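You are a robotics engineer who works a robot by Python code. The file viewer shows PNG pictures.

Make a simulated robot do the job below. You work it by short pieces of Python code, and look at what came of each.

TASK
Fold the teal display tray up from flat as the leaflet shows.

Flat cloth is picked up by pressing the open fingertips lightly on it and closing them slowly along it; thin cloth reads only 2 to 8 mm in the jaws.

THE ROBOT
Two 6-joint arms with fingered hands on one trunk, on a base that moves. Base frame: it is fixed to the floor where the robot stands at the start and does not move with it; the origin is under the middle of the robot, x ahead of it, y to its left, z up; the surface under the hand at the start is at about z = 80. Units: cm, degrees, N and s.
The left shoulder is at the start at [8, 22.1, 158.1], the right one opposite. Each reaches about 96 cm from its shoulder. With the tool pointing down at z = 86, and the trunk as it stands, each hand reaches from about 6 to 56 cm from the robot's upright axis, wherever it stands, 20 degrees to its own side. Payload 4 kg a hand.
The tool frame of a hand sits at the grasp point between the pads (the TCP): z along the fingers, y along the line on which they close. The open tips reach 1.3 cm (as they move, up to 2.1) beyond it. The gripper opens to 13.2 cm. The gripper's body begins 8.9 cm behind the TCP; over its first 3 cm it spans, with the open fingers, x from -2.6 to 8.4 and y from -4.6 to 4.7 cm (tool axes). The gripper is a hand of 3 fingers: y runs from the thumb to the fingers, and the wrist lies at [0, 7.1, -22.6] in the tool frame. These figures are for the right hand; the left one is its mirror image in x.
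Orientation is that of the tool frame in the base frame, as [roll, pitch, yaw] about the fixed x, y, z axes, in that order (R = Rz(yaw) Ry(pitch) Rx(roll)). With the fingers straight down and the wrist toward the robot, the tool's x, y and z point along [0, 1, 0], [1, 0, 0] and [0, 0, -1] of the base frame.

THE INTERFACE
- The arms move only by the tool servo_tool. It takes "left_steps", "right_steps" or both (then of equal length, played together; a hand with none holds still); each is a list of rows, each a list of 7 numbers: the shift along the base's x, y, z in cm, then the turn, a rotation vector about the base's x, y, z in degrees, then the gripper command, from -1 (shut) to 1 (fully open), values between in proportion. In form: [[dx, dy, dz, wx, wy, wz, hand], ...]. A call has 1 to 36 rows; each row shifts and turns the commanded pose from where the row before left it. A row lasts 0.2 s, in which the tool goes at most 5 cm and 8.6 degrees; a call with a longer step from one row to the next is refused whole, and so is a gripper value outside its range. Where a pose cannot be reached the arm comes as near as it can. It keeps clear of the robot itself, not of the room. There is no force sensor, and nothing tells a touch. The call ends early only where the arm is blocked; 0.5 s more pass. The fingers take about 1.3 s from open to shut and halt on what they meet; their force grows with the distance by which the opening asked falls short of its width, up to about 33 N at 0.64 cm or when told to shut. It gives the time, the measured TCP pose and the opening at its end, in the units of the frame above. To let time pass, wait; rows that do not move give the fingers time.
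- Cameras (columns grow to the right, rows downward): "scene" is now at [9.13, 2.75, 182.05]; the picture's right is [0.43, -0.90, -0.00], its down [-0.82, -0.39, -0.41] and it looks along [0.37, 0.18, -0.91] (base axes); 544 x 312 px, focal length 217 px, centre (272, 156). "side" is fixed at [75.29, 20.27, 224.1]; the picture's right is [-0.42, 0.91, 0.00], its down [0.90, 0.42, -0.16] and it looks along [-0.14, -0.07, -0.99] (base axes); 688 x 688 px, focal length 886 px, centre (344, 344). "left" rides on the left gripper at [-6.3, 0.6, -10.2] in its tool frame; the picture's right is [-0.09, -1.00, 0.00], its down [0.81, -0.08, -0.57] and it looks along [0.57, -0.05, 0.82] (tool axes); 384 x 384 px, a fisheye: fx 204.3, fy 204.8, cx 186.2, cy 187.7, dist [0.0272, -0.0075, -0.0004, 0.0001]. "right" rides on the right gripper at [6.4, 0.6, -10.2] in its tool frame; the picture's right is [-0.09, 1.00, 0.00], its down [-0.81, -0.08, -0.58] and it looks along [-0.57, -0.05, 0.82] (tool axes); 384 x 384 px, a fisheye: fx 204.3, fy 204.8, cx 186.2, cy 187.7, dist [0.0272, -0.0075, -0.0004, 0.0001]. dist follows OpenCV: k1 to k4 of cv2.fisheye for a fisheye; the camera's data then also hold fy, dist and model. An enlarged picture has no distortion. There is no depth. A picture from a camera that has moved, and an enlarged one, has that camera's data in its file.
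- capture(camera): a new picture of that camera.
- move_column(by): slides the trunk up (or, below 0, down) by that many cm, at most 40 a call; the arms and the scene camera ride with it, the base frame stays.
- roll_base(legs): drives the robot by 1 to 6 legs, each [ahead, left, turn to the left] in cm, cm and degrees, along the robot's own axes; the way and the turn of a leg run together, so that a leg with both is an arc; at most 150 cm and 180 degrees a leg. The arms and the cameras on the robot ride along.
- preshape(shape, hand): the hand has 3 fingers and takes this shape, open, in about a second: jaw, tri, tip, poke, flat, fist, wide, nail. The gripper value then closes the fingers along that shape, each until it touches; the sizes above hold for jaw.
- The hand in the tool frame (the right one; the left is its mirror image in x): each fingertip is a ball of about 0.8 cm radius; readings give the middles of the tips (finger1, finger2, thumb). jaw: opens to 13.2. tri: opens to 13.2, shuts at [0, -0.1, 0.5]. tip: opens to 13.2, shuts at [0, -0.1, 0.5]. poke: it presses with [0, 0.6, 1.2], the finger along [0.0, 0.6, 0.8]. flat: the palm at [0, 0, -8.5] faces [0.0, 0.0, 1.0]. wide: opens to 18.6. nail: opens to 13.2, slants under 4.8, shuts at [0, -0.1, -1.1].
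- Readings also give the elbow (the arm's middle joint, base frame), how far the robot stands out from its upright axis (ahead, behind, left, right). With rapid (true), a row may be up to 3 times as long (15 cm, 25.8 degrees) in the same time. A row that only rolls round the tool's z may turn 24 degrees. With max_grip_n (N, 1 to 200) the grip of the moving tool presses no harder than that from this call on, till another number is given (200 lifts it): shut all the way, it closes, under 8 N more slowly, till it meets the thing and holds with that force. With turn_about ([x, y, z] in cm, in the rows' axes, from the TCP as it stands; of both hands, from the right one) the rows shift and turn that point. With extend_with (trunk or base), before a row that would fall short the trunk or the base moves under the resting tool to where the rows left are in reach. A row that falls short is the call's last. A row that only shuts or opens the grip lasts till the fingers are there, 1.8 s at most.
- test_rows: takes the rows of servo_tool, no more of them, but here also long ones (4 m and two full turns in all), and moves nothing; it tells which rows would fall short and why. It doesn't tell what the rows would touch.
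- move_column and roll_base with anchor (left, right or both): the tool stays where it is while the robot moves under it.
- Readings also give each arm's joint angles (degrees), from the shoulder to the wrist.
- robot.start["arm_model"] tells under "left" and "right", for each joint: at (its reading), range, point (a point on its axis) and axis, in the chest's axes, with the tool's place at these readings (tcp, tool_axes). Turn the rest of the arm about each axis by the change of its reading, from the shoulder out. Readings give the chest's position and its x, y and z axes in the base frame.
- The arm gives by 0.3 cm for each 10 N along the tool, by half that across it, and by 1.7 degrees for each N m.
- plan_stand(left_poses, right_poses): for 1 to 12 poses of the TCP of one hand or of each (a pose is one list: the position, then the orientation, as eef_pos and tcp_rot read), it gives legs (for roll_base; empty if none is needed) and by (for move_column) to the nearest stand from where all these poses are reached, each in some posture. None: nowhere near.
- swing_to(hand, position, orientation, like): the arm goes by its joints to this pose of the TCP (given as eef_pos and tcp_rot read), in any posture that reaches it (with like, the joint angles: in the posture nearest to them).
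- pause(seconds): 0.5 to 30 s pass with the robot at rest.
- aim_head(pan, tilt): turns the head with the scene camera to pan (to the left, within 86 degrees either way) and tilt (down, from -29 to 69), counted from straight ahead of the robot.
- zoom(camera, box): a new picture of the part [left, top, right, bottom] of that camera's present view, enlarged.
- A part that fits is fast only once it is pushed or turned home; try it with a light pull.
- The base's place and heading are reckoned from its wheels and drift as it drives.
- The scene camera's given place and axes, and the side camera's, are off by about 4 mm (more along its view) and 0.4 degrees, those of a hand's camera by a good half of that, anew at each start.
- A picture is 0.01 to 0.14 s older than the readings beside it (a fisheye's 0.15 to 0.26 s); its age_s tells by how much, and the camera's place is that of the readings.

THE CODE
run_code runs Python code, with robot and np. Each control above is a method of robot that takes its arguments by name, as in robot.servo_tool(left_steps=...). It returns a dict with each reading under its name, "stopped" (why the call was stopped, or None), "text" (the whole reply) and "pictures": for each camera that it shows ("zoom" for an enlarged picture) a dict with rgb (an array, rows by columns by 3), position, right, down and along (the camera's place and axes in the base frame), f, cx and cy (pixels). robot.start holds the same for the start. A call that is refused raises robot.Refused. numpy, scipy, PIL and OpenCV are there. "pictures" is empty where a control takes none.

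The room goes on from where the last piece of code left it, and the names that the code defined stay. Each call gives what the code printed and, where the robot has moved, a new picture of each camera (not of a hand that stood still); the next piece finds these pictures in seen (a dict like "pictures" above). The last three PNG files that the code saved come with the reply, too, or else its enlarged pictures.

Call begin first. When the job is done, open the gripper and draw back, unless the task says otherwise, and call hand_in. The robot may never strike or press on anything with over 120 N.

Request:
begin()

```text
The code runs in /workdir/runs/start0.
time_s: 0.0
left_eef_pos: [72.89, 22.12, 105.09]
left_tcp_rot: [151.4, 0.1, 90.0]
left_width: 13.18
left_shape: jaw
left_fingertips: [[-1.17, 7.4, 0.46], [1.23, 7.47, 0.41], [-0.04, -7.48, 0.45]]
left_joint angles: [0.0, 36.7, 0.0, 56.6, 0.0, -104.5, 0.0]
left_elbow: [33.37, 22.24, 130.44]
right_eef_pos: [56.71, 2.54, 99.75]
right_tcp_rot: [-179.9, 0.0, 90.0]
right_width: 13.17
right_shape: jaw
right_fingertips: [[1.15, 7.35, 0.49], [-1.23, 7.35, 0.45], [0.04, -7.49, 0.41]]
right_joint angles: [-23.9, 41.4, 0.0, 38.1, 16.8, -115.8, 26.2]
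right_elbow: [33.41, -10.77, 132.49]
trunk travel left (down, up): [-83.4, 0.6]
robot x, y, heading: [-0.1, 0.02, 0.1]
stands out: [80.7, 29.0, 29.4, 31.4]
chest position: [0.59, 0.21, 158.07]
chest axes: [[1.0, 0.0, -0.0035], [0.0, 1.0, -0.0007], [0.0035, 0.0007, 1.0]]
head pan, tilt: [25.6, 65.3]
at 0 s; pictures: scene, right, left, side
```

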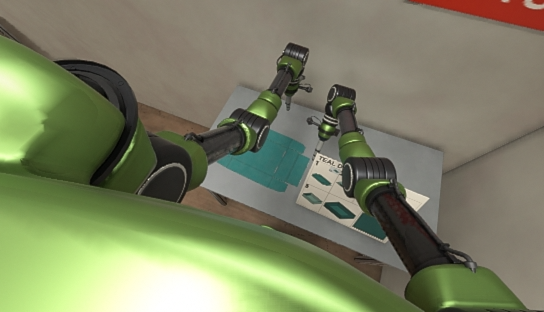

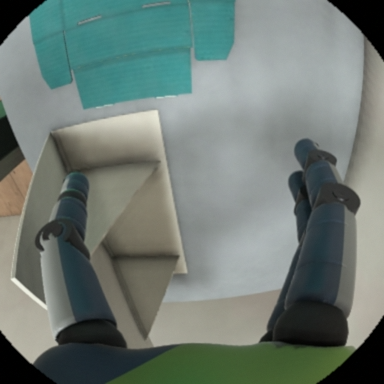

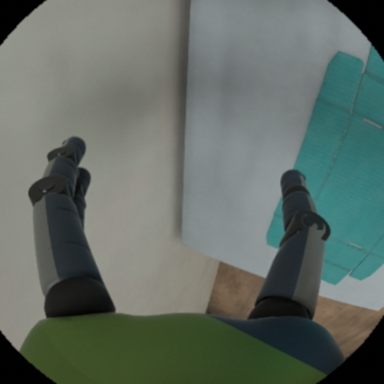

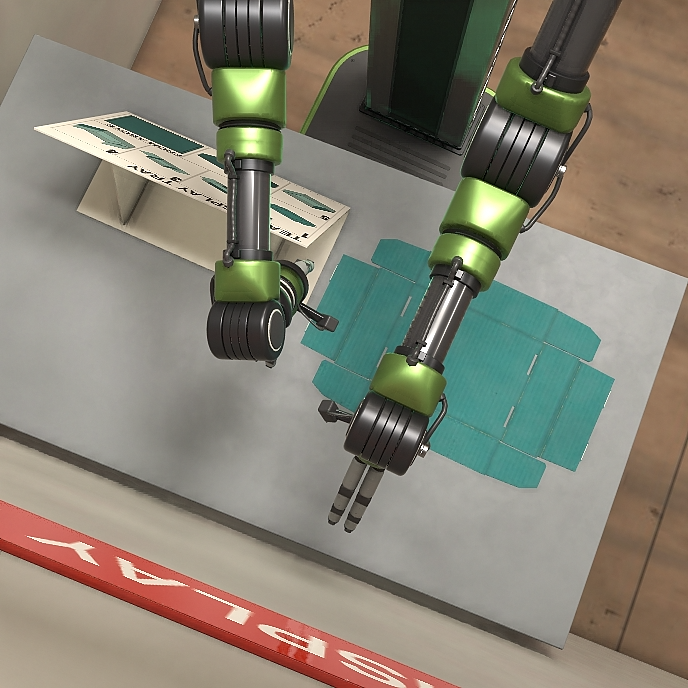

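```python
s=robot.start
print(s.keys())
for k,v in s.items():
    if k not in('pictures','text'): print(k,v)
for k,p in s['pictures'].items():
    print(k,{a:b for a,b in p.items() if a!='rgb'})
r=robot.zoom(camera='scene',box=[285,140,435,250])
print(r['text'])
```

```text
dict_keys(['stopped', 'text', 'time_s', 'left_eef_pos', 'left_tcp_rot', 'left_width', 'left_shape', 'left_fingertips', 'left_joint angles', 'left_elbow', 'right_eef_pos', 'right_tcp_rot', 'right_width', 'right_shape', 'right_fingertips', 'right_joint angles', 'right_elbow', 'trunk travel left (down, up)', 'robot x, y, heading', 'stands out', 'chest position', 'chest axes', 'head pan, tilt', 'pictures', 'arm_model'])
stopped None
time_s 0.0
left_eef_pos [72.89, 22.12, 105.09]
left_tcp_rot [151.4, 0.1, 90.0]
left_width 13.18
left_shape jaw
left_fingertips [[-1.17, 7.4, 0.46], [1.23, 7.47, 0.41], [-0.04, -7.48, 0.45]]
left_joint angles [0.0, 36.7, 0.0, 56.6, 0.0, -104.5, 0.0]
left_elbow [33.37, 22.24, 130.44]
right_eef_pos [56.71, 2.54, 99.75]
right_tcp_rot [-179.9, 0.0, 90.0]
right_width 13.17
right_shape jaw
right_fingertips [[1.15, 7.35, 0.49], [-1.23, 7.35, 0.45], [0.04, -7.49, 0.41]]
right_joint angles [-23.9, 41.4, 0.0, 38.1, 16.8, -115.8, 26.2]
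right_elbow [33.41, -10.77, 132.49]
trunk travel left (down, up) [-83.4, 0.6]
robot x, y, heading [-0.1, 0.02, 0.1]
stands out [80.7, 29.0, 29.4, 31.4]
chest position [0.59, 0.21, 158.07]
chest axes [[1.0, 0.0, -0.0035], [0.0, 1.0, -0.0007], [0.0035, 0.0007, 1.0]]
head pan, tilt [25.6, 65.3]
arm_model {'left': {'at': [0.0, 36.69, 0.0, 56.6, -0.01, -104.5, -0.02], 'range': [[-107.0, 107.0], [-66.0, 124.0], [0.0, 0.0], [2.0, 147.0], [-164.0, 164.0], [-115.0, 115.0], [-172.0, 172.0]], 'point': [[7.4, 21.96, 10.42], [7.44, 21.97, 0.06], [14.19, 21.98, -8.94], [32.98, 21.99, -27.66], [44.14, 21.99, -30.78], [67.35, 21.99, -29.36], [66.02, 22.0, -36.24]], 'axis': [[-0.0035, -0.0007, 1.0], [0.0, -1.0, -0.0007], [0.0, 0.0, 0.0], [0.0, -1.0, -0.0007], [-0.9981, 0.0001, -0.0609], [0.0, -1.0, -0.0008], [0.191, -0.0008, 0.9816]], 'slides': [False, False, False, False, False, False, False], 'tcp': [72.1, 22.01, -52.53], 'tool_axes': [[0.0003, 1.0, 0.0008], [0.8747, -0.0007, 0.4847], [0.4847, 0.0005, -0.8747]]}, 'right': {'at': [-23.88, 41.36, 0.0, 38.09, 16.75, -115.84, 26.24], 'range': [[-107.0, 107.0], [-66.0, 124.0], [0.0, 0.0], [2.0, 147.0], [-164.0, 164.0], [-115.0, 115.0], [-172.0, 172.0]], 'point': [[7.4, -22.2, 10.39], [7.44, -22.19, 0.03], [14.27, -19.18, -8.39], [32.79, -10.99, -25.52], [42.02, -6.91, -31.21], [62.94, 2.35, -35.39], [58.47, 2.35, -40.78]], 'axis': [[0.0035, 0.0007, -1.0], [0.4049, -0.9144, 0.0008], [0.0, 0.0, 0.0], [0.4049, -0.9144, 0.0008], [0.8996, 0.3982, -0.1795], [0.3405, -0.8967, -0.2828], [-0.6383, 0.0004, -0.7698]], 'slides': [False, False, False, False, False, False, False], 'tcp': [56.0, 2.36, -57.99], 'tool_axes': [[-0.0002, 1.0, 0.0007], [1.0, 0.0002, 0.0058], [0.0058, 0.0007, -1.0]]}}
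scene {'position': array([  9.13,   2.75, 182.05]), 'right': array([ 4.326e-01, -9.016e-01, -9.000e-04]), 'down': array([-0.8208, -0.3934, -0.4142]), 'along': array([ 0.3731,  0.1799, -0.9102]), 'f': 217.4, 'cx': 272.0, 'cy': 156.0, 'age_s': 0.024}
right {'position': array([ 57.24,   8.96, 109.98]), 'right': array([ 0.9957, -0.0925, -0.002 ]), 'down': array([-0.0745, -0.8136,  0.5766]), 'along': array([-0.0549, -0.5739, -0.817 ]), 'f': 204.3, 'cx': 186.2, 'cy': 187.7, 'fy': 204.8, 'dist': array([ 0.0272, -0.0075, -0.0004,  0.0001]), 'model': 'fisheye', 'age_s': 0.251}
left {'position': array([ 68.4 ,  15.91, 114.31]), 'right': array([-0.875 , -0.0932, -0.4751]), 'down': array([-0.3412,  0.8151,  0.4683]), 'along': array([ 0.3436,  0.5718, -0.7449]), 'f': 204.3, 'cx': 186.2, 'cy': 187.7, 'fy': 204.8, 'dist': array([ 0.0272, -0.0075, -0.0004,  0.0001]), 'model': 'fisheye', 'age_s': 0.261}
side {'position': array([ 75.29,  20.27, 224.1 ]), 'right': array([-0.4218,  0.9067,  0.    ]), 'down': array([ 0.8956,  0.4167, -0.1556]), 'along': array([-0.1411, -0.0656, -0.9878]), 'f': 885.6, 'cx': 344.0, 'cy': 344.0, 'age_s': 0.038}
2.84 times; it has an f, cx and cy of its own
at 0 s; pictures: 002_zoom.png
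```

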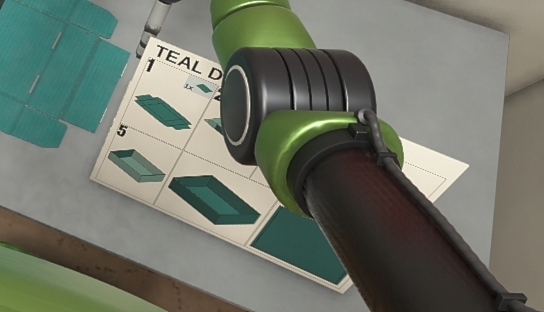

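```python
r=robot.zoom(camera='side',box=[20,60,370,320]); print(r['text'])
r=robot.zoom(camera='side',box=[290,190,630,530]); print(r['text'])
print(r['pictures']['zoom'].keys(), r['pictures']['zoom']['rgb'].shape)
```

```text
1.97 times; it has an f, cx and cy of its own
2.02 times; it has an f, cx and cy of its own
dict_keys(['position', 'right', 'down', 'along', 'f', 'cx', 'cy', 'age_s', 'rgb']) (688, 688, 3)
at 0 s; pictures: 003_zoom.png, 004_zoom.png
```

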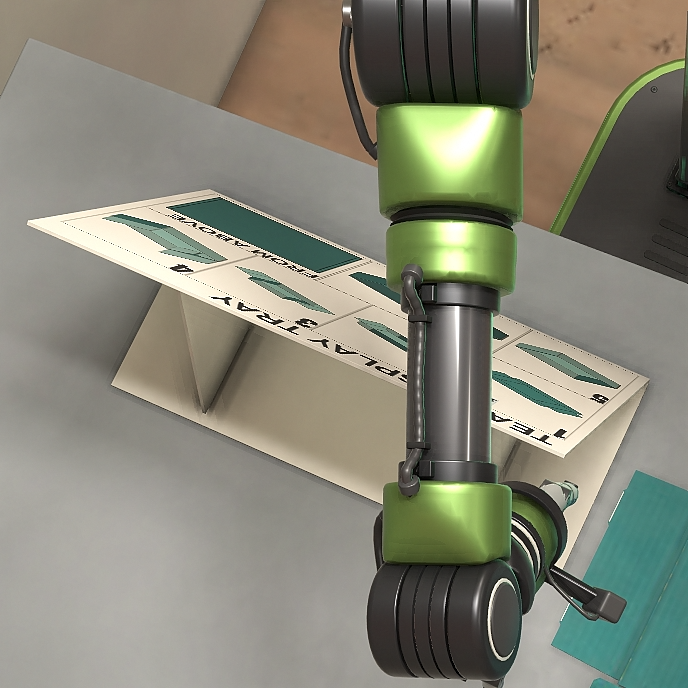

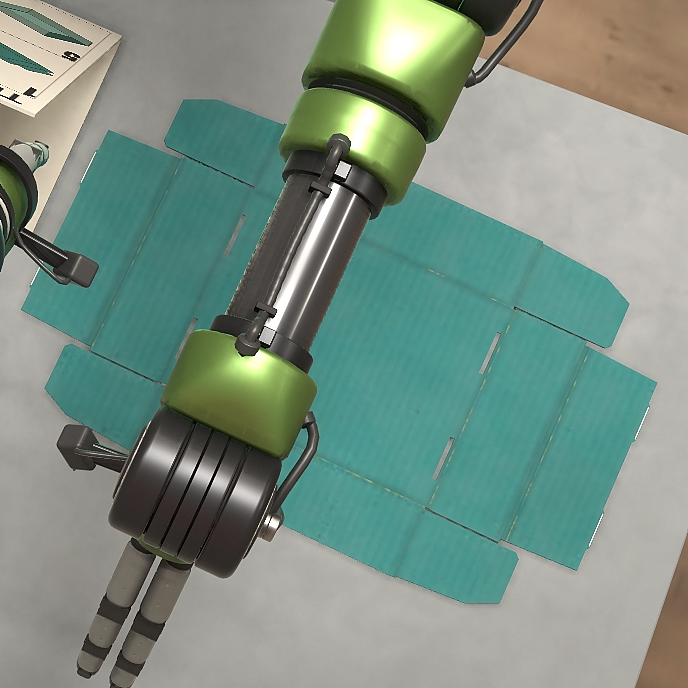

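```python
import cv2
from PIL import Image, ImageDraw
from scipy.spatial.transform import Rotation as Rot
np.set_printoptions(precision=2,suppress=True,linewidth=160)
def ray(p,u,v):
    if p.get('model')=='fisheye':
        K=np.array([[p['f'],0,p['cx']],[0,p['fy'],p['cy']],[0,0,1.]])
        xd=(u-p['cx'])/p['f']; yd=(v-p['cy'])/p['fy']
        td=np.hypot(xd,yd); k=p['dist']; t=td
        for _ in range(20):
            t=td/(1+k[0]*t**2+k[1]*t**4+k[2]*t**6+k[3]*t**8)
        s=np.sin(t)/max(td,1e-9)
        d=np.array([xd*s,yd*s,np.cos(t)])
    else:
        d=np.array([(u-p['cx'])/p['f'],(v-p['cy'])/p['f'],1.])
    d=d[0]*np.array(p['right'])+d[1]*np.array(p['down'])+d[2]*np.array(p['along'])
    return np.array(p['position'],float),d/np.linalg.norm(d)
def hit(p,u,v,z=80.):
    o,d=ray(p,u,v); return o+d*(z-o[2])/d[2]
def proj(p,X):
    X=np.atleast_2d(np.array(X,float))-np.array(p['position'])
    x=X@np.array(p['right']);y=X@np.array(p['down']);z=X@np.array(p['along'])
    if p.get('model')=='fisheye':
        r=np.hypot(x,y); t=np.arctan2(r,z); k=p['dist']
        td=t*(1+k[0]*t**2+k[1]*t**4+k[2]*t**6+k[3]*t**8)
        s=td/np.maximum(r,1e-9)
        return np.stack([p['cx']+p['f']*x*s,p['cy']+p['fy']*y*s],1)
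    return np.stack([p['cx']+p['f']*x/z,p['cy']+p['f']*y/z],1)
def tri(obs):
    A=np.zeros((3,3));b=np.zeros(3);rs=[]
    for p,u,v in obs:
        o,d=ray(p,u,v);M=np.eye(3)-np.outer(d,d);A+=M;b+=M@o;rs.append((o,M))
    X=np.linalg.solve(A,b)
    return X,[float(np.linalg.norm(M@(X-o))) for o,M in rs]
P=robot.start['pictures']
sd=P['side'];sc=P['scene']
print('leaflet top-left',tri([(sd,306,247),(sc,316,153)]))
print('leaflet top-right',tri([(sd,34,128),(sc,430,198)]))
print('leaflet bot-left',tri([(sd,350,208),(sc,296,203)]))
print('leaflet bot-right',tri([(sd,128,112),(sc,386,242)]))
for n,(u,v) in dict(t1=(36,35),t2=(687,277),t3=(564,649),t4=(0,423),b1=(344,254),b2=(301,343),b3=(614,378),b4=(576,471),e1=(381,239),e2=(537,488),sb1=(77,211)).items(): print(n,hit(sd,u,v))
```

```text
leaflet top-left (array([ 48.5 ,   2.56, 106.81]), [0.4374302006058167, 0.43743020060581983])
leaflet top-right (array([ 49.21, -39.22, 107.04]), [0.20619981913464488, 0.20619981913464436])
leaflet bot-left (array([33.63,  2.15, 81.54]), [0.136568346121809, 0.1365683461218107])
leaflet bot-right (array([ 34.57, -38.76,  82.75]), [0.057117356250626534, 0.05711735625064])
t1 [ 27.92 -60.98  80.  ]
t2 [20.34 57.78 80.  ]
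t3 [83.95 62.22 80.  ]
t4 [ 90.05 -34.49  80.  ]
b1 [40.88  4.27 80.  ]
b2 [57.54  4.21 80.  ]
b3 [41.17 53.16 80.  ]
b4 [57.72 53.32 80.  ]
e1 [35.91  8.81 80.  ]
e2 [62.86 48.68 80.  ]
sb1 [ 53.11 -39.73  80.  ]
at 0 s; pictures: none, as the robot has not moved
```

```python
S={}
def upd(r):
    for k,v in r.items():
        if k not in('pictures',): S[k]=v
    return r
upd(robot.start)
G={'left':1.0,'right':1.0}
def pose(h):
    return np.array(S[h+'_eef_pos'],float),Rot.from_euler('xyz',S[h+'_tcp_rot'],degrees=True).as_matrix()
def eul(R): return Rot.from_matrix(R).as_euler('xyz',degrees=True)
def rv(v): return Rot.from_rotvec(np.radians(np.array(v,float))).as_matrix()
def seg(p0,R0,p1,R1,g0,g1,step=4.,astep=8.,n=None):
    d=np.array(p1,float)-p0; w=np.degrees(Rot.from_matrix(R1@R0.T).as_rotvec())
    m=max(1,int(np.ceil(max(np.linalg.norm(d)/step,np.linalg.norm(w)/astep))))
    if n: m=max(m,n)
    return [list(map(float,list(d/m)+list(w/m)+[g0+(g1-g0)*(i+1)/m])) for i in range(m)]
def show(r=None):
    for h in('left','right'):
        print(h,np.array(S[h+'_eef_pos']),np.array(S[h+'_tcp_rot']),'w',S[h+'_width'],'q',np.array(S[h+'_joint angles']))
    if r is not None and r.get('stopped'): print('STOPPED',r['stopped'])
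r=upd(robot.servo_tool(left_steps=[[-2,4,1.5,0,0,0,1]]*7,right_steps=[[1.5,1,0,0,0,0,1]]*2+[[0,2.5,2.5,0,0,0,1]]*5))
print(r['text'])
```

```text
time_s: 2.3
left_eef_pos: [68.61, 29.93, 108.0]
left_tcp_rot: [151.4, 0.2, 89.9]
left_width: 13.18
left_shape: jaw
left_fingertips: [[-1.17, 7.4, 0.46], [1.23, 7.47, 0.41], [-0.04, -7.48, 0.45]]
left_joint angles: [8.0, 29.8, 0.0, 73.2, -1.7, -114.2, -8.5]
left_elbow: [29.52, 24.91, 127.35]
right_eef_pos: [58.31, 3.79, 99.6]
right_tcp_rot: [-179.8, 0.1, 90.0]
right_width: 13.17
right_shape: jaw
right_fingertips: [[1.15, 7.35, 0.49], [-1.23, 7.35, 0.45], [0.04, -7.49, 0.41]]
right_joint angles: [-24.3, 57.1, 0.0, 6.8, 15.6, -100.9, 22.1]
right_elbow: [38.72, -8.25, 140.85]
right hand out of reach, approached as far as the arm can: row 2 (row 2: the arm is stretched; short by 1.7 cm and 0.0 degrees)
left joints allow a turn about the tool's z of: [160.0, -180.0]
right joints allow a turn about the tool's z of: [0.0, 0.0]
trunk travel left (down, up): [-83.4, 0.6]
robot x, y, heading: [-0.1, 0.02, 0.1]
stands out: [76.5, 29.0, 34.4, 31.4]
chest position: [0.57, 0.16, 158.01]
chest axes: [[1.0, 0.0, -0.0035], [0.0, 1.0, -0.0011], [0.0035, 0.0011, 1.0]]
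head pan, tilt: [25.6, 65.3]
at 2 s; pictures: scene, right, left, side
```

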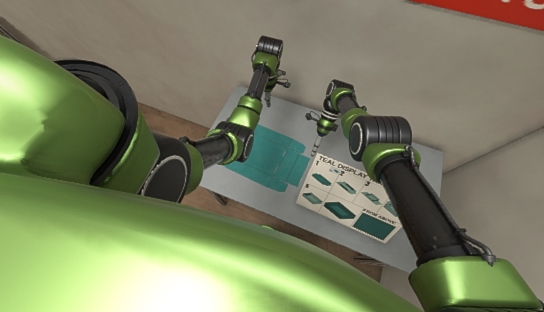

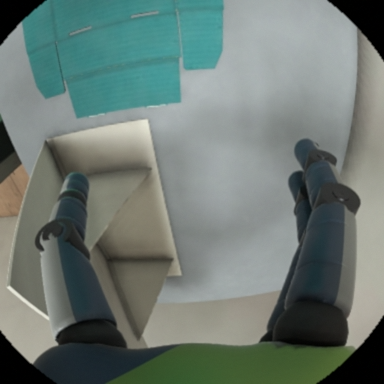

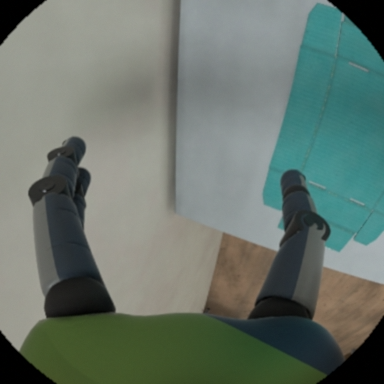

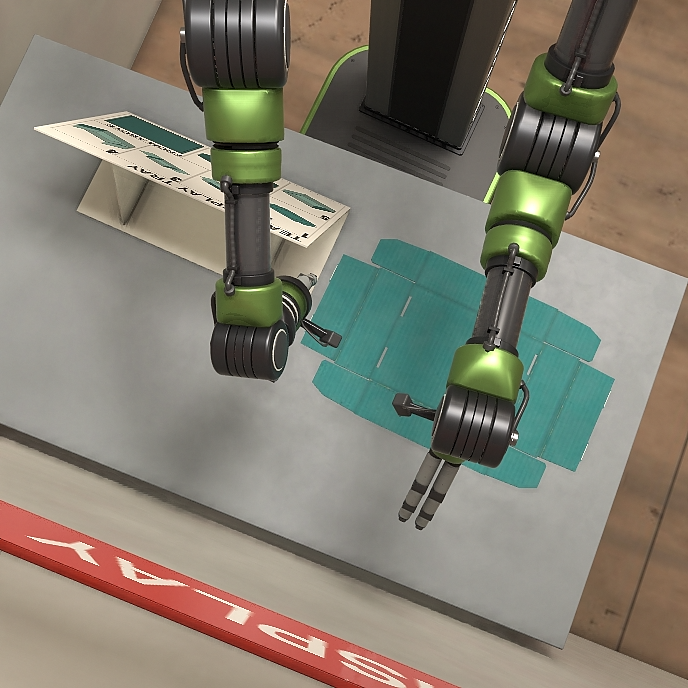

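```python
for b in ([300,150,390,202],[292,182,382,234],[335,165,425,217]):
    r=robot.zoom(camera='scene',box=b); print(r['text'])
```

```text
6.00 times; it has an f, cx and cy of its own
6.00 times; it has an f, cx and cy of its own
6.00 times; it has an f, cx and cy of its own
at 2 s; pictures: 007_zoom.png, 008_zoom.png, 009_zoom.png
```

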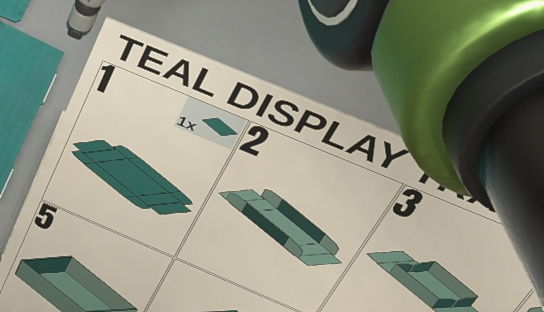

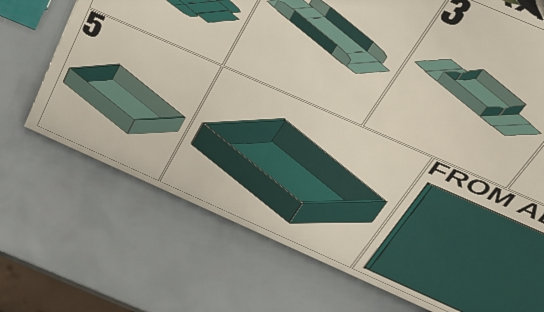

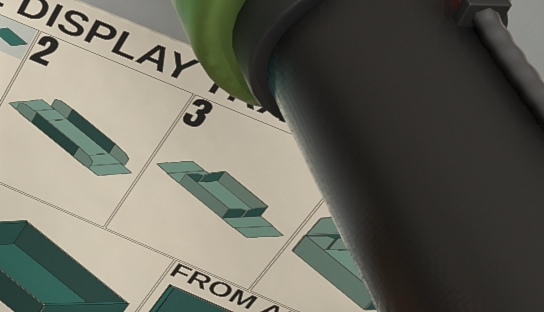

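```python
AM=robot.start['arm_model']
def fk_chest(h,q,full=False):
    m=AM[h]; T=np.eye(4); pts=[]
    for i in range(7):
        a=np.array(m['axis'][i]); p=np.array(m['point'][i])
        pts.append(T[:3,:3]@p+T[:3,3])
        if np.linalg.norm(a)<.5: continue
        R=Rot.from_rotvec(a/np.linalg.norm(a)*np.radians(q[i]-m['at'][i])).as_matrix()
        M=np.eye(4);M[:3,:3]=R;M[:3,3]=p-R@p;T=T@M
    pos=T[:3,:3]@np.array(m['tcp'])+T[:3,3]; R=T[:3,:3]@np.array(m['tool_axes']).T
    return (pos,R,np.array(pts)) if full else (pos,R)
def chest(): return np.array(S['chest position']),np.array(S['chest axes']).T
def fk(h,q,ch=None):
    c,C=ch if ch is not None else chest()
    p,R,pts=fk_chest(h,q,True); return c+C@p,C@R,pts@C.T+c
for h in('left','right'):
    p,R,pts=fk(h,S[h+'_joint angles']); print(p,eul(R),pose(h)[0]); print(pts)
L=[[-2,3,1,0,0,0,1]]*7
Rr=[[-0.5,2,2,0,0,0,1]]*2+[[-0.5,2.5,2,0,0,0,1]]*5
print(robot.test_rows(left_steps=L,right_steps=Rr)['text'])
```

```text
[ 68.19  29.92 108.16] [151.31   0.03  90.04] [ 68.61  29.93 108.  ]
[[  8.01  22.13 168.38]
 [  8.01  22.13 158.02]
 [ 13.54  22.91 148.26]
 [ 29.72  25.17 127.36]
 [ 41.13  26.77 126.12]
 [ 63.57  29.93 131.36]
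 [ 62.2   29.93 124.48]]
[58.    3.7  99.83] [179.98   0.03  90.02] [58.31  3.79 99.6 ]
[[  8.01 -22.03 168.4 ]
 [  8.01 -22.03 158.04]
 [ 16.62 -18.15 151.92]
 [ 38.58  -8.23 140.84]
 [ 46.03  -4.88 132.62]
 [ 65.06   3.72 122.39]
 [ 60.56   3.71 117.02]]
left hand would fall short: row 1, 2, 3, 4, 5, 6, 7 (row 1: joint 5 at its end (1 is at the shoulder); short by 1.4 cm and 0.0 degrees; no clear posture reaches the last pose from here; it does with the base -21.2 cm ahead and 21.2 to the left; it does with the tool turned by [19.0, -21.0, 10.0] degrees about the base axes; with extend_with the robot looks for a place from which the rows are in reach)
right hand would fall short: row 3, 4, 6 (row 3: joint 5 at its end (1 is at the shoulder); short by 3.3 cm and 0.0 degrees; no clear posture reaches the last pose from here; it does with the base 60.0 cm ahead and 0.0 to the left; it does with the tool turned by [21.0, -21.0, 0.0] degrees about the base axes; with extend_with the robot looks for a place from which the rows are in reach)
left fingertips at the last pose, as now bent (base frame): [[61.4, 49.9, 118.3], [61.4, 52.3, 118.3], [48.3, 51.1, 111.2]]
right fingertips at the last pose, as now bent (base frame): [[62.0, 21.1, 113.5], [62.0, 18.7, 113.5], [47.1, 19.9, 113.6]]
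at 2 s; pictures: scene, side
```

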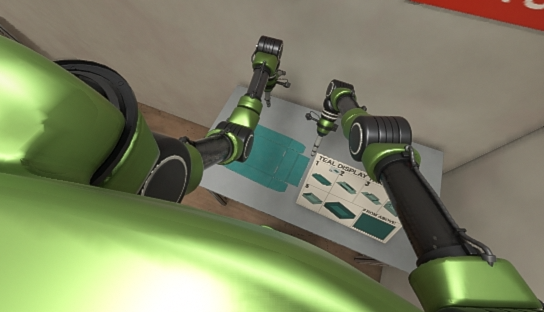

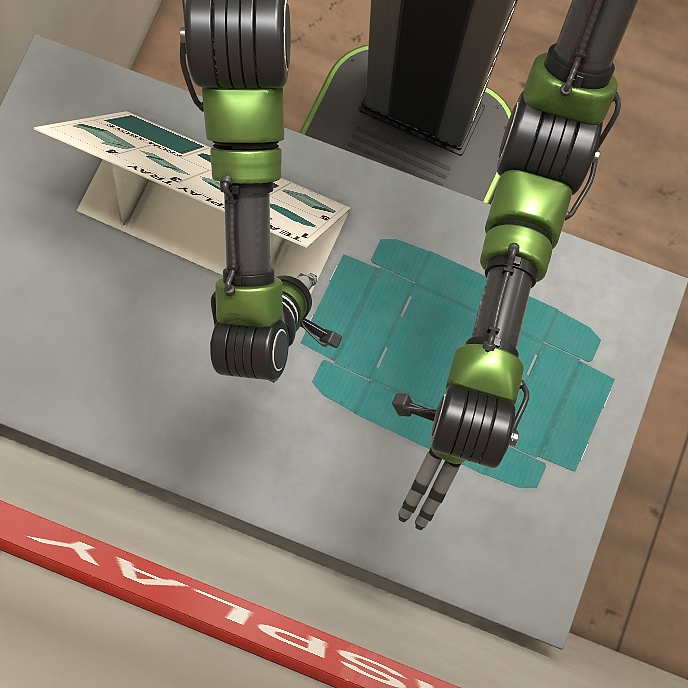

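```python
from scipy.optimize import least_squares
IDX=[0,1,3,4,5,6]
def rodr(a,t):
    K=np.array([[0,-a[2],a[1]],[a[2],0,-a[0]],[-a[1],a[0],0]]); return np.eye(3)+np.sin(t)*K+(1-np.cos(t))*K@K
_A={h:[(np.array(AM[h]['axis'][i])/np.linalg.norm(AM[h]['axis'][i]),np.array(AM[h]['point'][i]),AM[h]['at'][i]) for i in IDX] for h in AM}
def fkj(h,q6):
    R=np.eye(3);t=np.zeros(3);ax=[];pt=[]
    for (a,p,at),q in zip(_A[h],q6):
        ax.append(R@a);pt.append(R@p+t)
        Ri=rodr(a,np.radians(q-at)); t=t+R@(p-Ri@p); R=R@Ri
    pos=R@np.array(AM[h]['tcp'])+t; Rt=R@np.array(AM[h]['tool_axes']).T
    return pos,Rt,np.array(ax),np.array(pt)
def ik(h,pos,R,q0=None,ch=None,it=60):
    c,C=ch if ch is not None else chest()
    pt_=C.T@(np.array(pos,float)-c); Rt=C.T@R
    q=np.array(q0 if q0 is not None else np.array(S[h+'_joint angles'])[IDX],float)
    for _ in range(it):
        p,Rc,ax,pt=fkj(h,q)
        e=np.r_[pt_-p,20*Rot.from_matrix(Rt@Rc.T).as_rotvec()]
        if np.linalg.norm(e)<0.01: break
        J=np.vstack([np.cross(ax,p-pt).T,20*ax.T])
        dq=np.degrees(J.T@np.linalg.solve(J@J.T+0.5*np.eye(6),e))
        m=np.abs(dq).max()
        if m>20: dq*=20/m
        q+=dq
    rng=np.array(AM[h]['range'])[IDX]
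    marg=np.minimum(q-rng[:,0],rng[:,1]-q)
    return q,float(np.linalg.norm(e)),marg
def E(r,p,y): return Rot.from_euler('xyz',[r,p,y],degrees=True).as_matrix()
def path_rows(h,wps,step=4.,astep=8.,start=None):
    p,R=start if start is not None else pose(h); g=G[h]; rows=[]
    for w in wps:
        p1=np.array(w[0],float) if w[0] is not None else p
        R1=w[1] if len(w)>1 and w[1] is not None else R
        g1=w[2] if len(w)>2 and w[2] is not None else g
        rows+=seg(p,R,p1,R1,g,g1,step,astep,n=w[3] if len(w)>3 else None); p,R,g=p1,R1,g1
    return rows
def check(h,rows,verbose=False):
    p,R=pose(h); q=None; worst=1e9; we=0
    for r in rows:
        p=p+np.array(r[:3]); R=rv(r[3:6])@R
        q,e,m=ik(h,p,R,q); worst=min(worst,m.min()); we=max(we,e)
        if verbose: print(p,q,round(e,2))
    return q,round(worst,1),round(we,2)
def run(L=None,R=None,**kw):
    n=max(len(L or []),len(R or []))
    if L: L=L+[[0,0,0,0,0,0,L[-1][6]]]*(n-len(L))
    if R: R=R+[[0,0,0,0,0,0,R[-1][6]]]*(n-len(R))
    for i in range(0,n,36):
        a={}
        if L: a['left_steps']=L[i:i+36]
        if R: a['right_steps']=R[i:i+36]
        r=upd(robot.servo_tool(**a,**kw))
        if L: G['left']=a['left_steps'][-1][6]
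        if R: G['right']=a['right_steps'][-1][6]
        bad=[l for l in r['text'].split('\n') if 'out of reach' in l or 'blocked' in l or 'short' in l]
        if r['stopped'] or bad:
            print('!!',r['stopped'],bad); break
    return r
L=path_rows('left',[([62,52,112],E(140,0,110))])
Rr=path_rows('right',[([58,10,102],E(170,0,90)),([60,26,112],E(140,0,120))])
print(check('left',L),check('right',Rr,True))
n=max(len(L),len(Rr))
```

```text
[ 58.16   6.89 100.8 ] [-27.66  64.62  -6.95  15.46 -89.6   23.12] 0.0
[ 58.  10. 102.] [-31.14  69.73 -15.67  15.21 -80.69  25.1 ] 0.0
[ 58.33  12.67 103.67] [-33.77  73.84 -21.61  13.19 -74.45  22.54] 0.0
[ 58.67  15.33 105.33] [-36.25  77.07 -25.86  11.   -68.98  20.43] 0.0
[ 59.  18. 107.] [-38.59  79.66 -28.97   8.61 -63.99  18.65] 0.0
[ 59.33  20.67 108.67] [-40.77  81.74 -31.19   5.98 -59.39  17.12] 0.0
[ 59.67  23.33 110.33] [-42.77  83.36 -32.64   3.12 -55.12  15.79] 0.0
[ 60.  26. 112.] [-44.59  84.55 -33.4    0.02 -51.14  14.59] 0.0
(array([  30.49,   25.08,   85.  ,   -0.02, -110.08,  -10.5 ]), np.float64(1.2), 0.0) (array([-44.59,  84.55, -33.4 ,   0.02, -51.14,  14.59]), np.float64(-35.4), 0.0)
at 2 s; pictures: none, as the robot has not moved
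```

```python
_ik0=ik
def ik(h,pos,R,q0=None,ch=None,it=60):
    q=np.array(q0 if q0 is not None else np.array(S[h+'_joint angles'])[IDX],float)
    if q[2]<25:
        d=25-q[2]; q[2]=25; q[1]-=d/2; q[4]-=d/2
    return _ik0(h,pos,R,q,ch,it)
Rr=path_rows('right',[([58,10,102],E(170,0,90)),([60,26,112],E(140,0,120))])
print(check('right',Rr,True))
n=max(len(L),len(Rr))
def pad(a,n): return a+[[0,0,0,0,0,0,a[-1][6]]]*(n-len(a))
print(robot.test_rows(left_steps=pad(L,n),right_steps=pad(Rr,n))['text'])
```

```text
[ 58.16   6.89 100.8 ] [ -27.66   46.49   31.06   16.35 -108.74   28.62] 0.0
[ 58.  10. 102.] [ -31.14   43.27   39.83   15.86 -108.71   32.83] 0.0
[ 58.33  12.67 103.67] [ -33.77   41.73   45.78   13.43 -108.83   30.54] 0.0
[ 58.67  15.33 105.33] [ -36.25   40.92   50.02   10.8  -108.05   27.81] 0.0
[ 59.  18. 107.] [ -38.59   40.56   53.14    8.07 -106.58   24.77] 0.0
[ 59.33  20.67 108.67] [ -40.77   40.53   55.36    5.32 -104.53   21.52] 0.0
[ 59.67  23.33 110.33] [ -42.77   40.78   56.81    2.61 -101.93   18.11] 0.0
[ 60.  26. 112.] [-44.59  41.25  57.56   0.01 -98.81  14.61] 0.0
(array([-44.59,  41.25,  57.56,   0.01, -98.81,  14.61]), np.float64(6.2), 0.0)
every row is in reach
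left fingertips at the last pose, as now bent (base frame): [[68.1, 53.1, 116.6], [67.3, 55.3, 116.6], [56.9, 50.3, 107.0]]
right fingertips at the last pose, as now bent (base frame): [[64.4, 29.7, 116.8], [65.6, 27.6, 116.8], [55.1, 22.9, 107.2]]
at 2 s; pictures: scene, side
```

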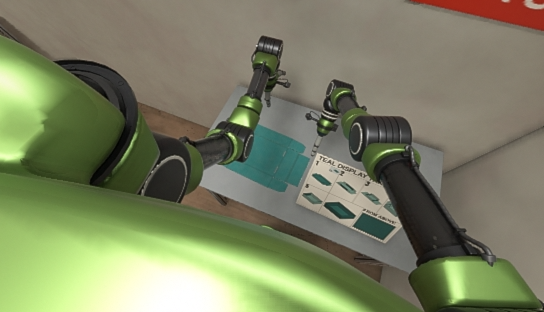

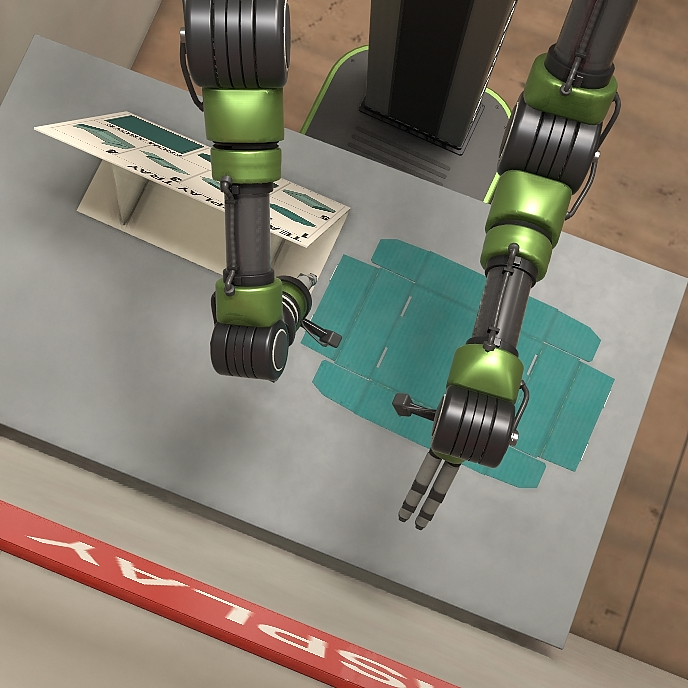

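```python
r=run(L,Rr); show(r)
r=upd(robot.aim_head(pan=-20,tilt=62)); print(r['head pan, tilt'])
```

```text
left [ 62.35  52.12 112.11] [140.2  -0.3 110.2] w 13.18 q [  30.4   25.     0.    85.6   -0.3 -110.5  -10.5]
right [ 59.82  25.91 112.45] [139.7   0.  120. ] w 13.17 q [ -44.7   39.7    0.    60.9   -0.1 -100.2   14.6]
[-19.9, 61.9]
at 7 s; pictures: scene, right, left, side
```

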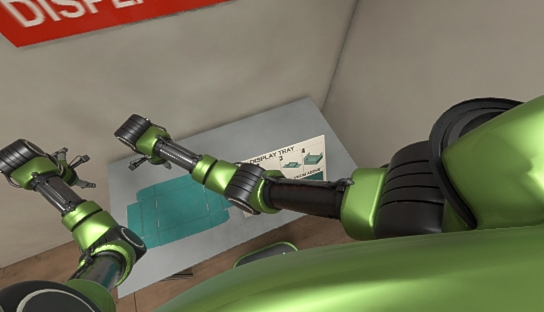

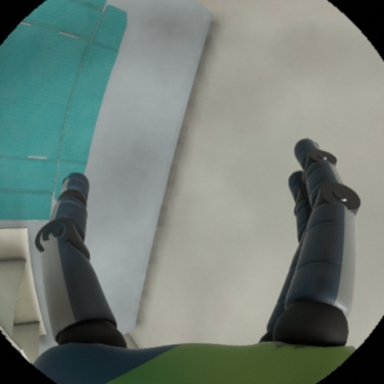

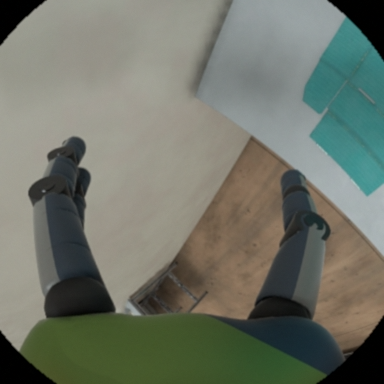

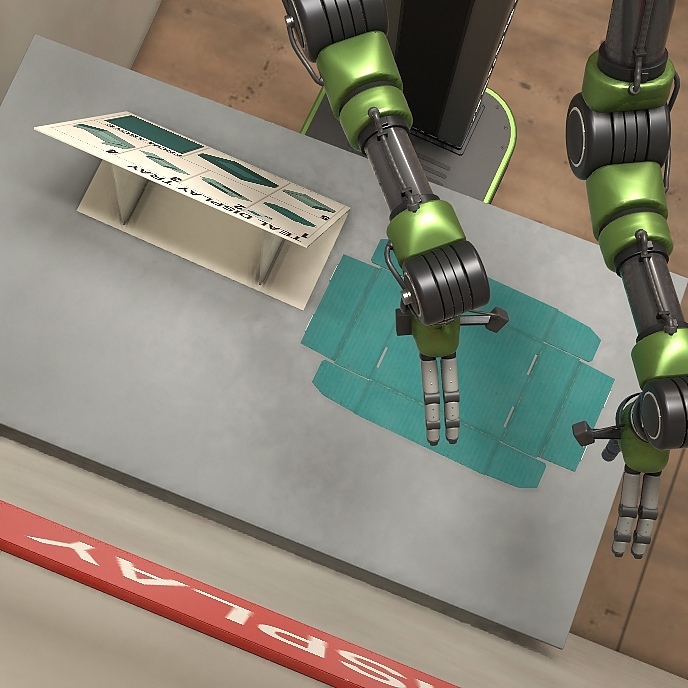

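```python
r=robot.zoom(camera='scene',box=[255,132,345,184]); z4=r['pictures']['zoom']
Image.fromarray(z4['rgb']).crop((130,60,480,290)).resize((1050,690),Image.LANCZOS).save('a.png')
r=robot.zoom(camera='scene',box=[120,170,240,250]); zb=r['pictures']['zoom']
Image.fromarray(zb['rgb']).resize((1088,624),Image.LANCZOS).save('b.png')
r=robot.zoom(camera='side',box=[500,290,630,420]); zc=r['pictures']['zoom']
Image.fromarray(zc['rgb']).save('c.png')
```

```text
at 7 s; pictures: a.png, b.png, c.png
```

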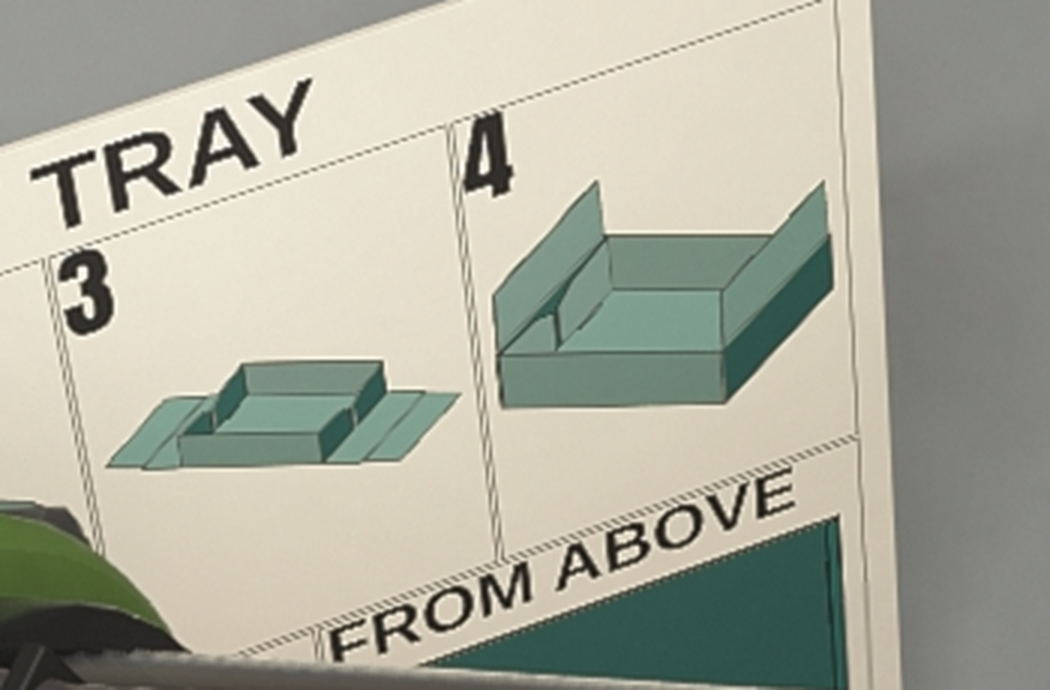

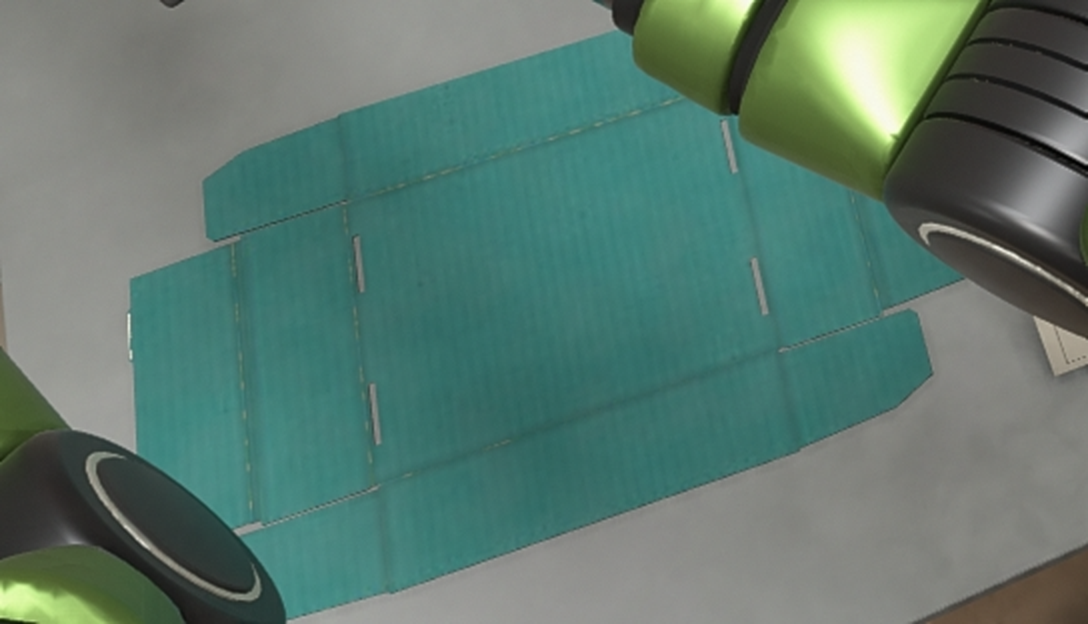

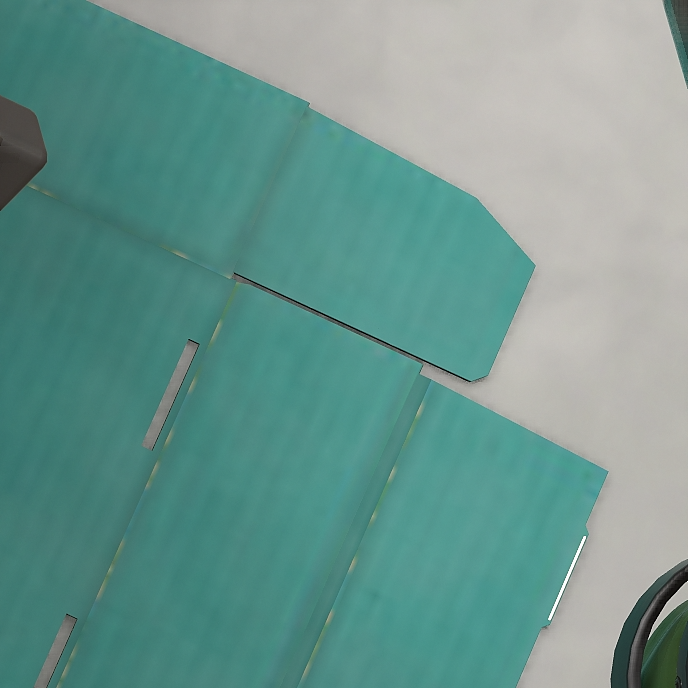

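```python
r=upd(robot.aim_head(pan=20,tilt=69)); 
r=robot.zoom(camera='scene',box=[150,120,400,264]); zf=r['pictures']['zoom']
Image.fromarray(zf['rgb']).resize((1088,624),Image.LANCZOS).save('a.png')
sd=robot.capture(camera='side')['pictures']['side']
for z in (10,20,30):
    print(z,[hit(sd,u,v,z) for u,v in [(303,130),(325,70),(366,47),(490,88),(516,135),(488,202)]])
```

```text
10 [array([ -0.87, -26.66,  10.  ]), array([-17.93, -28.48,  10.  ]), array([-28.13, -21.57,  10.  ]), array([-31.33,  11.96,  10.  ]), array([-22.49,  23.01,  10.  ]), array([-3.27, 23.61, 10.  ])]
20 [array([  2.69, -24.47,  20.  ]), array([-13.58, -26.21,  20.  ]), array([-23.3 , -19.61,  20.  ]), array([-26.35,  12.35,  20.  ]), array([-17.93,  22.88,  20.  ]), array([ 0.4 , 23.45, 20.  ])]
30 [array([  6.25, -22.27,  30.  ]), array([ -9.22, -23.93,  30.  ]), array([-18.47, -17.66,  30.  ]), array([-21.37,  12.74,  30.  ]), array([-13.36,  22.75,  30.  ]), array([ 4.07, 23.3 , 30.  ])]
at 9 s; pictures: scene, side, a.png
```

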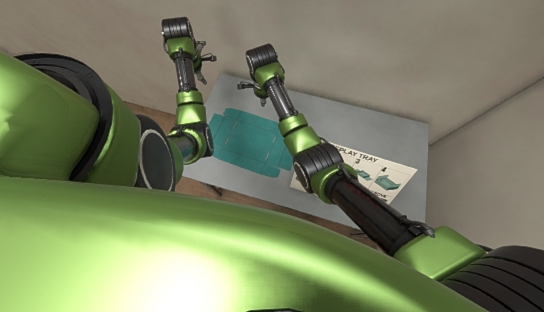

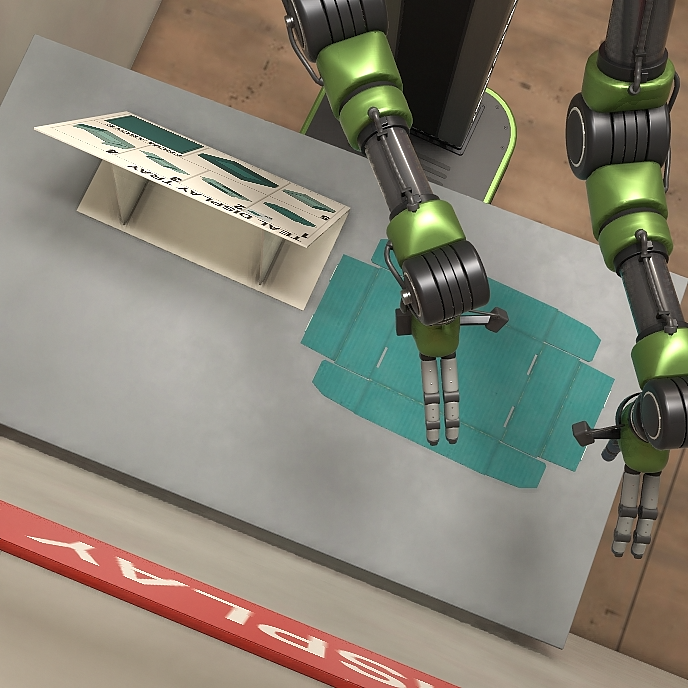

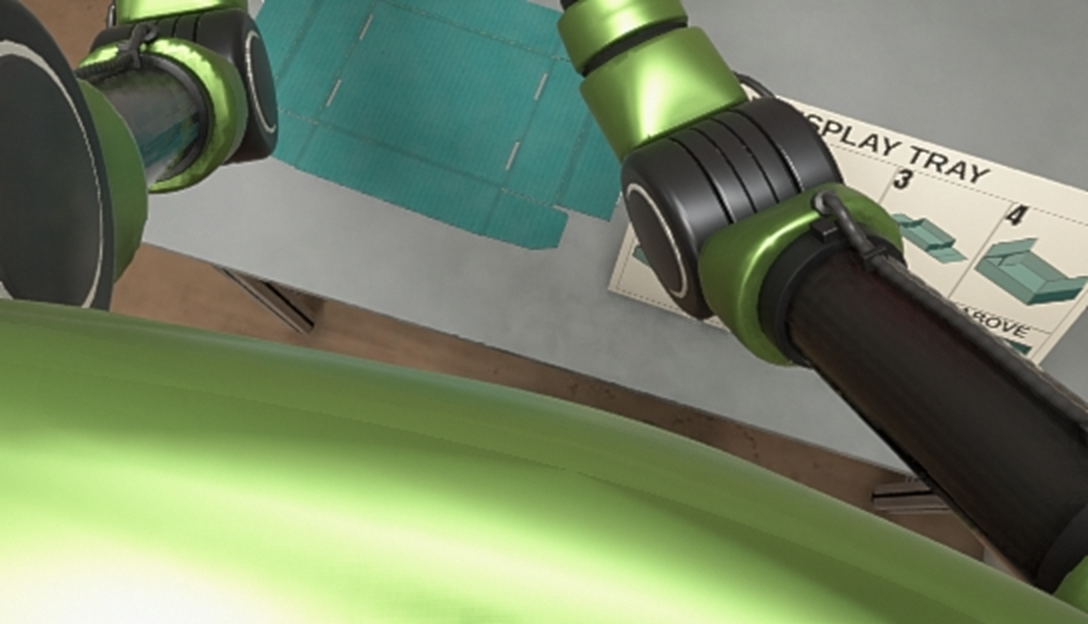

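```python
print(hit(zf,312/2,328/2,0),hit(zf,875/2,495/2,0))
r=upd(robot.aim_head(pan=-20,tilt=60)); p=robot.capture(camera='scene')['pictures']['scene']
r=robot.zoom(camera='scene',box=[140,220,320,312]); zf=r['pictures']['zoom']
Image.fromarray(zf['rgb']).resize((1088,624),Image.LANCZOS).save('a.png')
```

```text
[26.95 53.75  0.  ] [ 34.32 -55.07   0.  ]
at 10 s; pictures: scene, side, a.png
```

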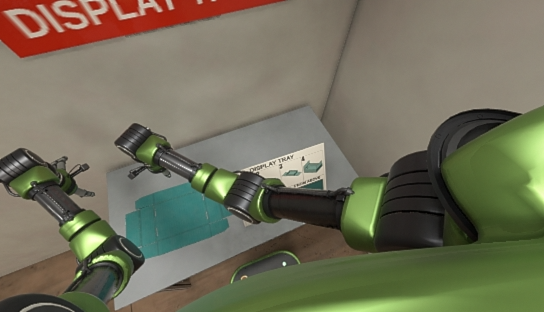

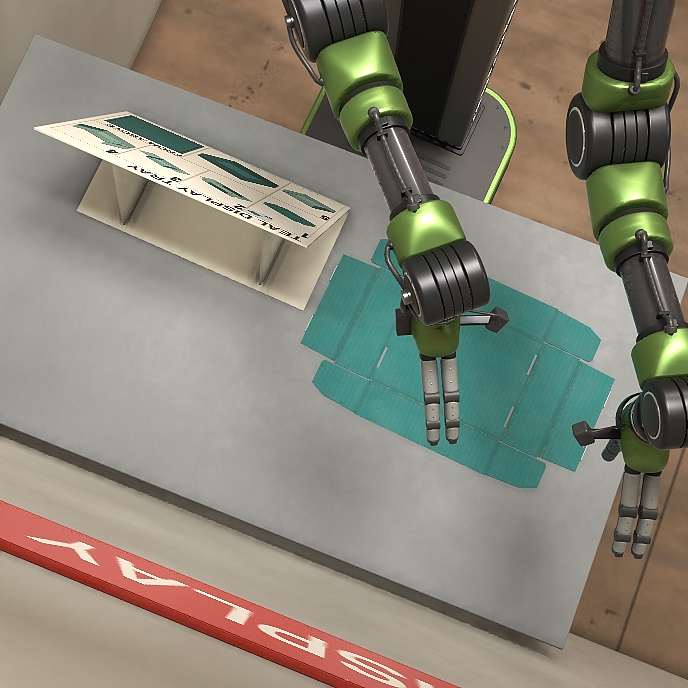

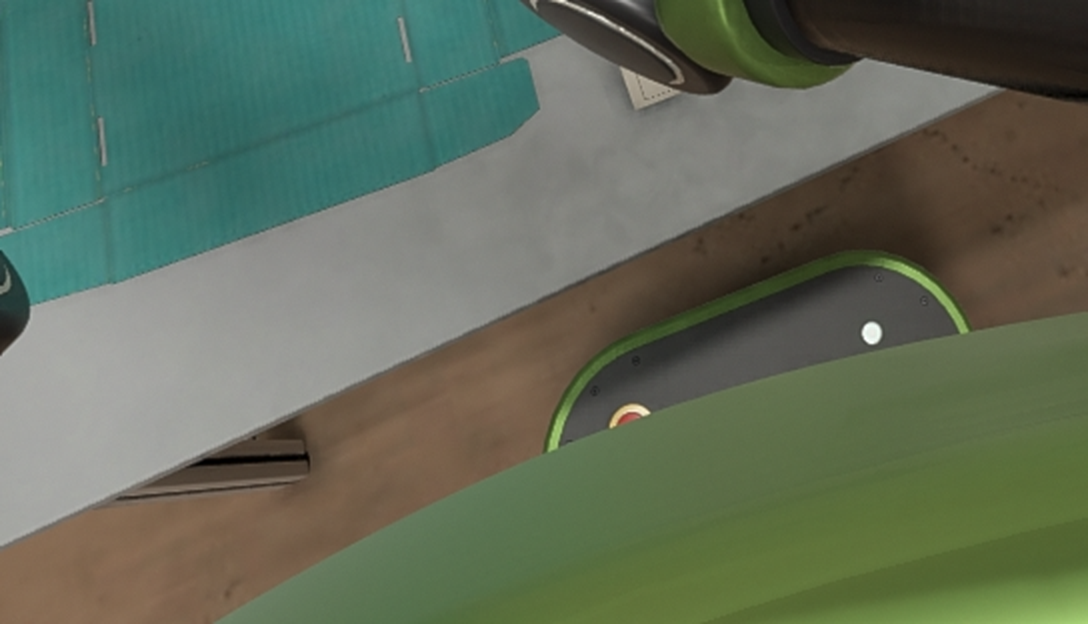

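```python
for z in (15,25):
    print([hit(zf,u/2,v/2,z) for u,v in [(548,445),(610,347),(740,293),(850,250),(968,330)]])
print(hit(zf,310/2,462/2,0),hit(zf,305/2,478/2,0))
print([hit(zf,u/2,v/2,80) for u,v in [(0,545),(1000,88)]])
```

```text
[array([18.43, 23.72, 15.  ]), array([25.39, 14.65, 15.  ]), array([25.63, -1.07, 15.  ]), array([ 25.56, -14.73,  15.  ]), array([ 13.03, -24.39,  15.  ])]
[array([17.92, 22.19, 25.  ]), array([24.47, 13.66, 25.  ]), array([24.69, -1.12, 25.  ]), array([ 24.63, -13.97,  25.  ]), array([ 12.84, -23.05,  25.  ])]
[27.21 53.15  0.  ] [25.78 53.98  0.  ]
[array([21.86, 48.8 , 80.  ]), array([ 26.22, -24.7 ,  80.  ])]
at 10 s; pictures: none, as the robot has not moved
```

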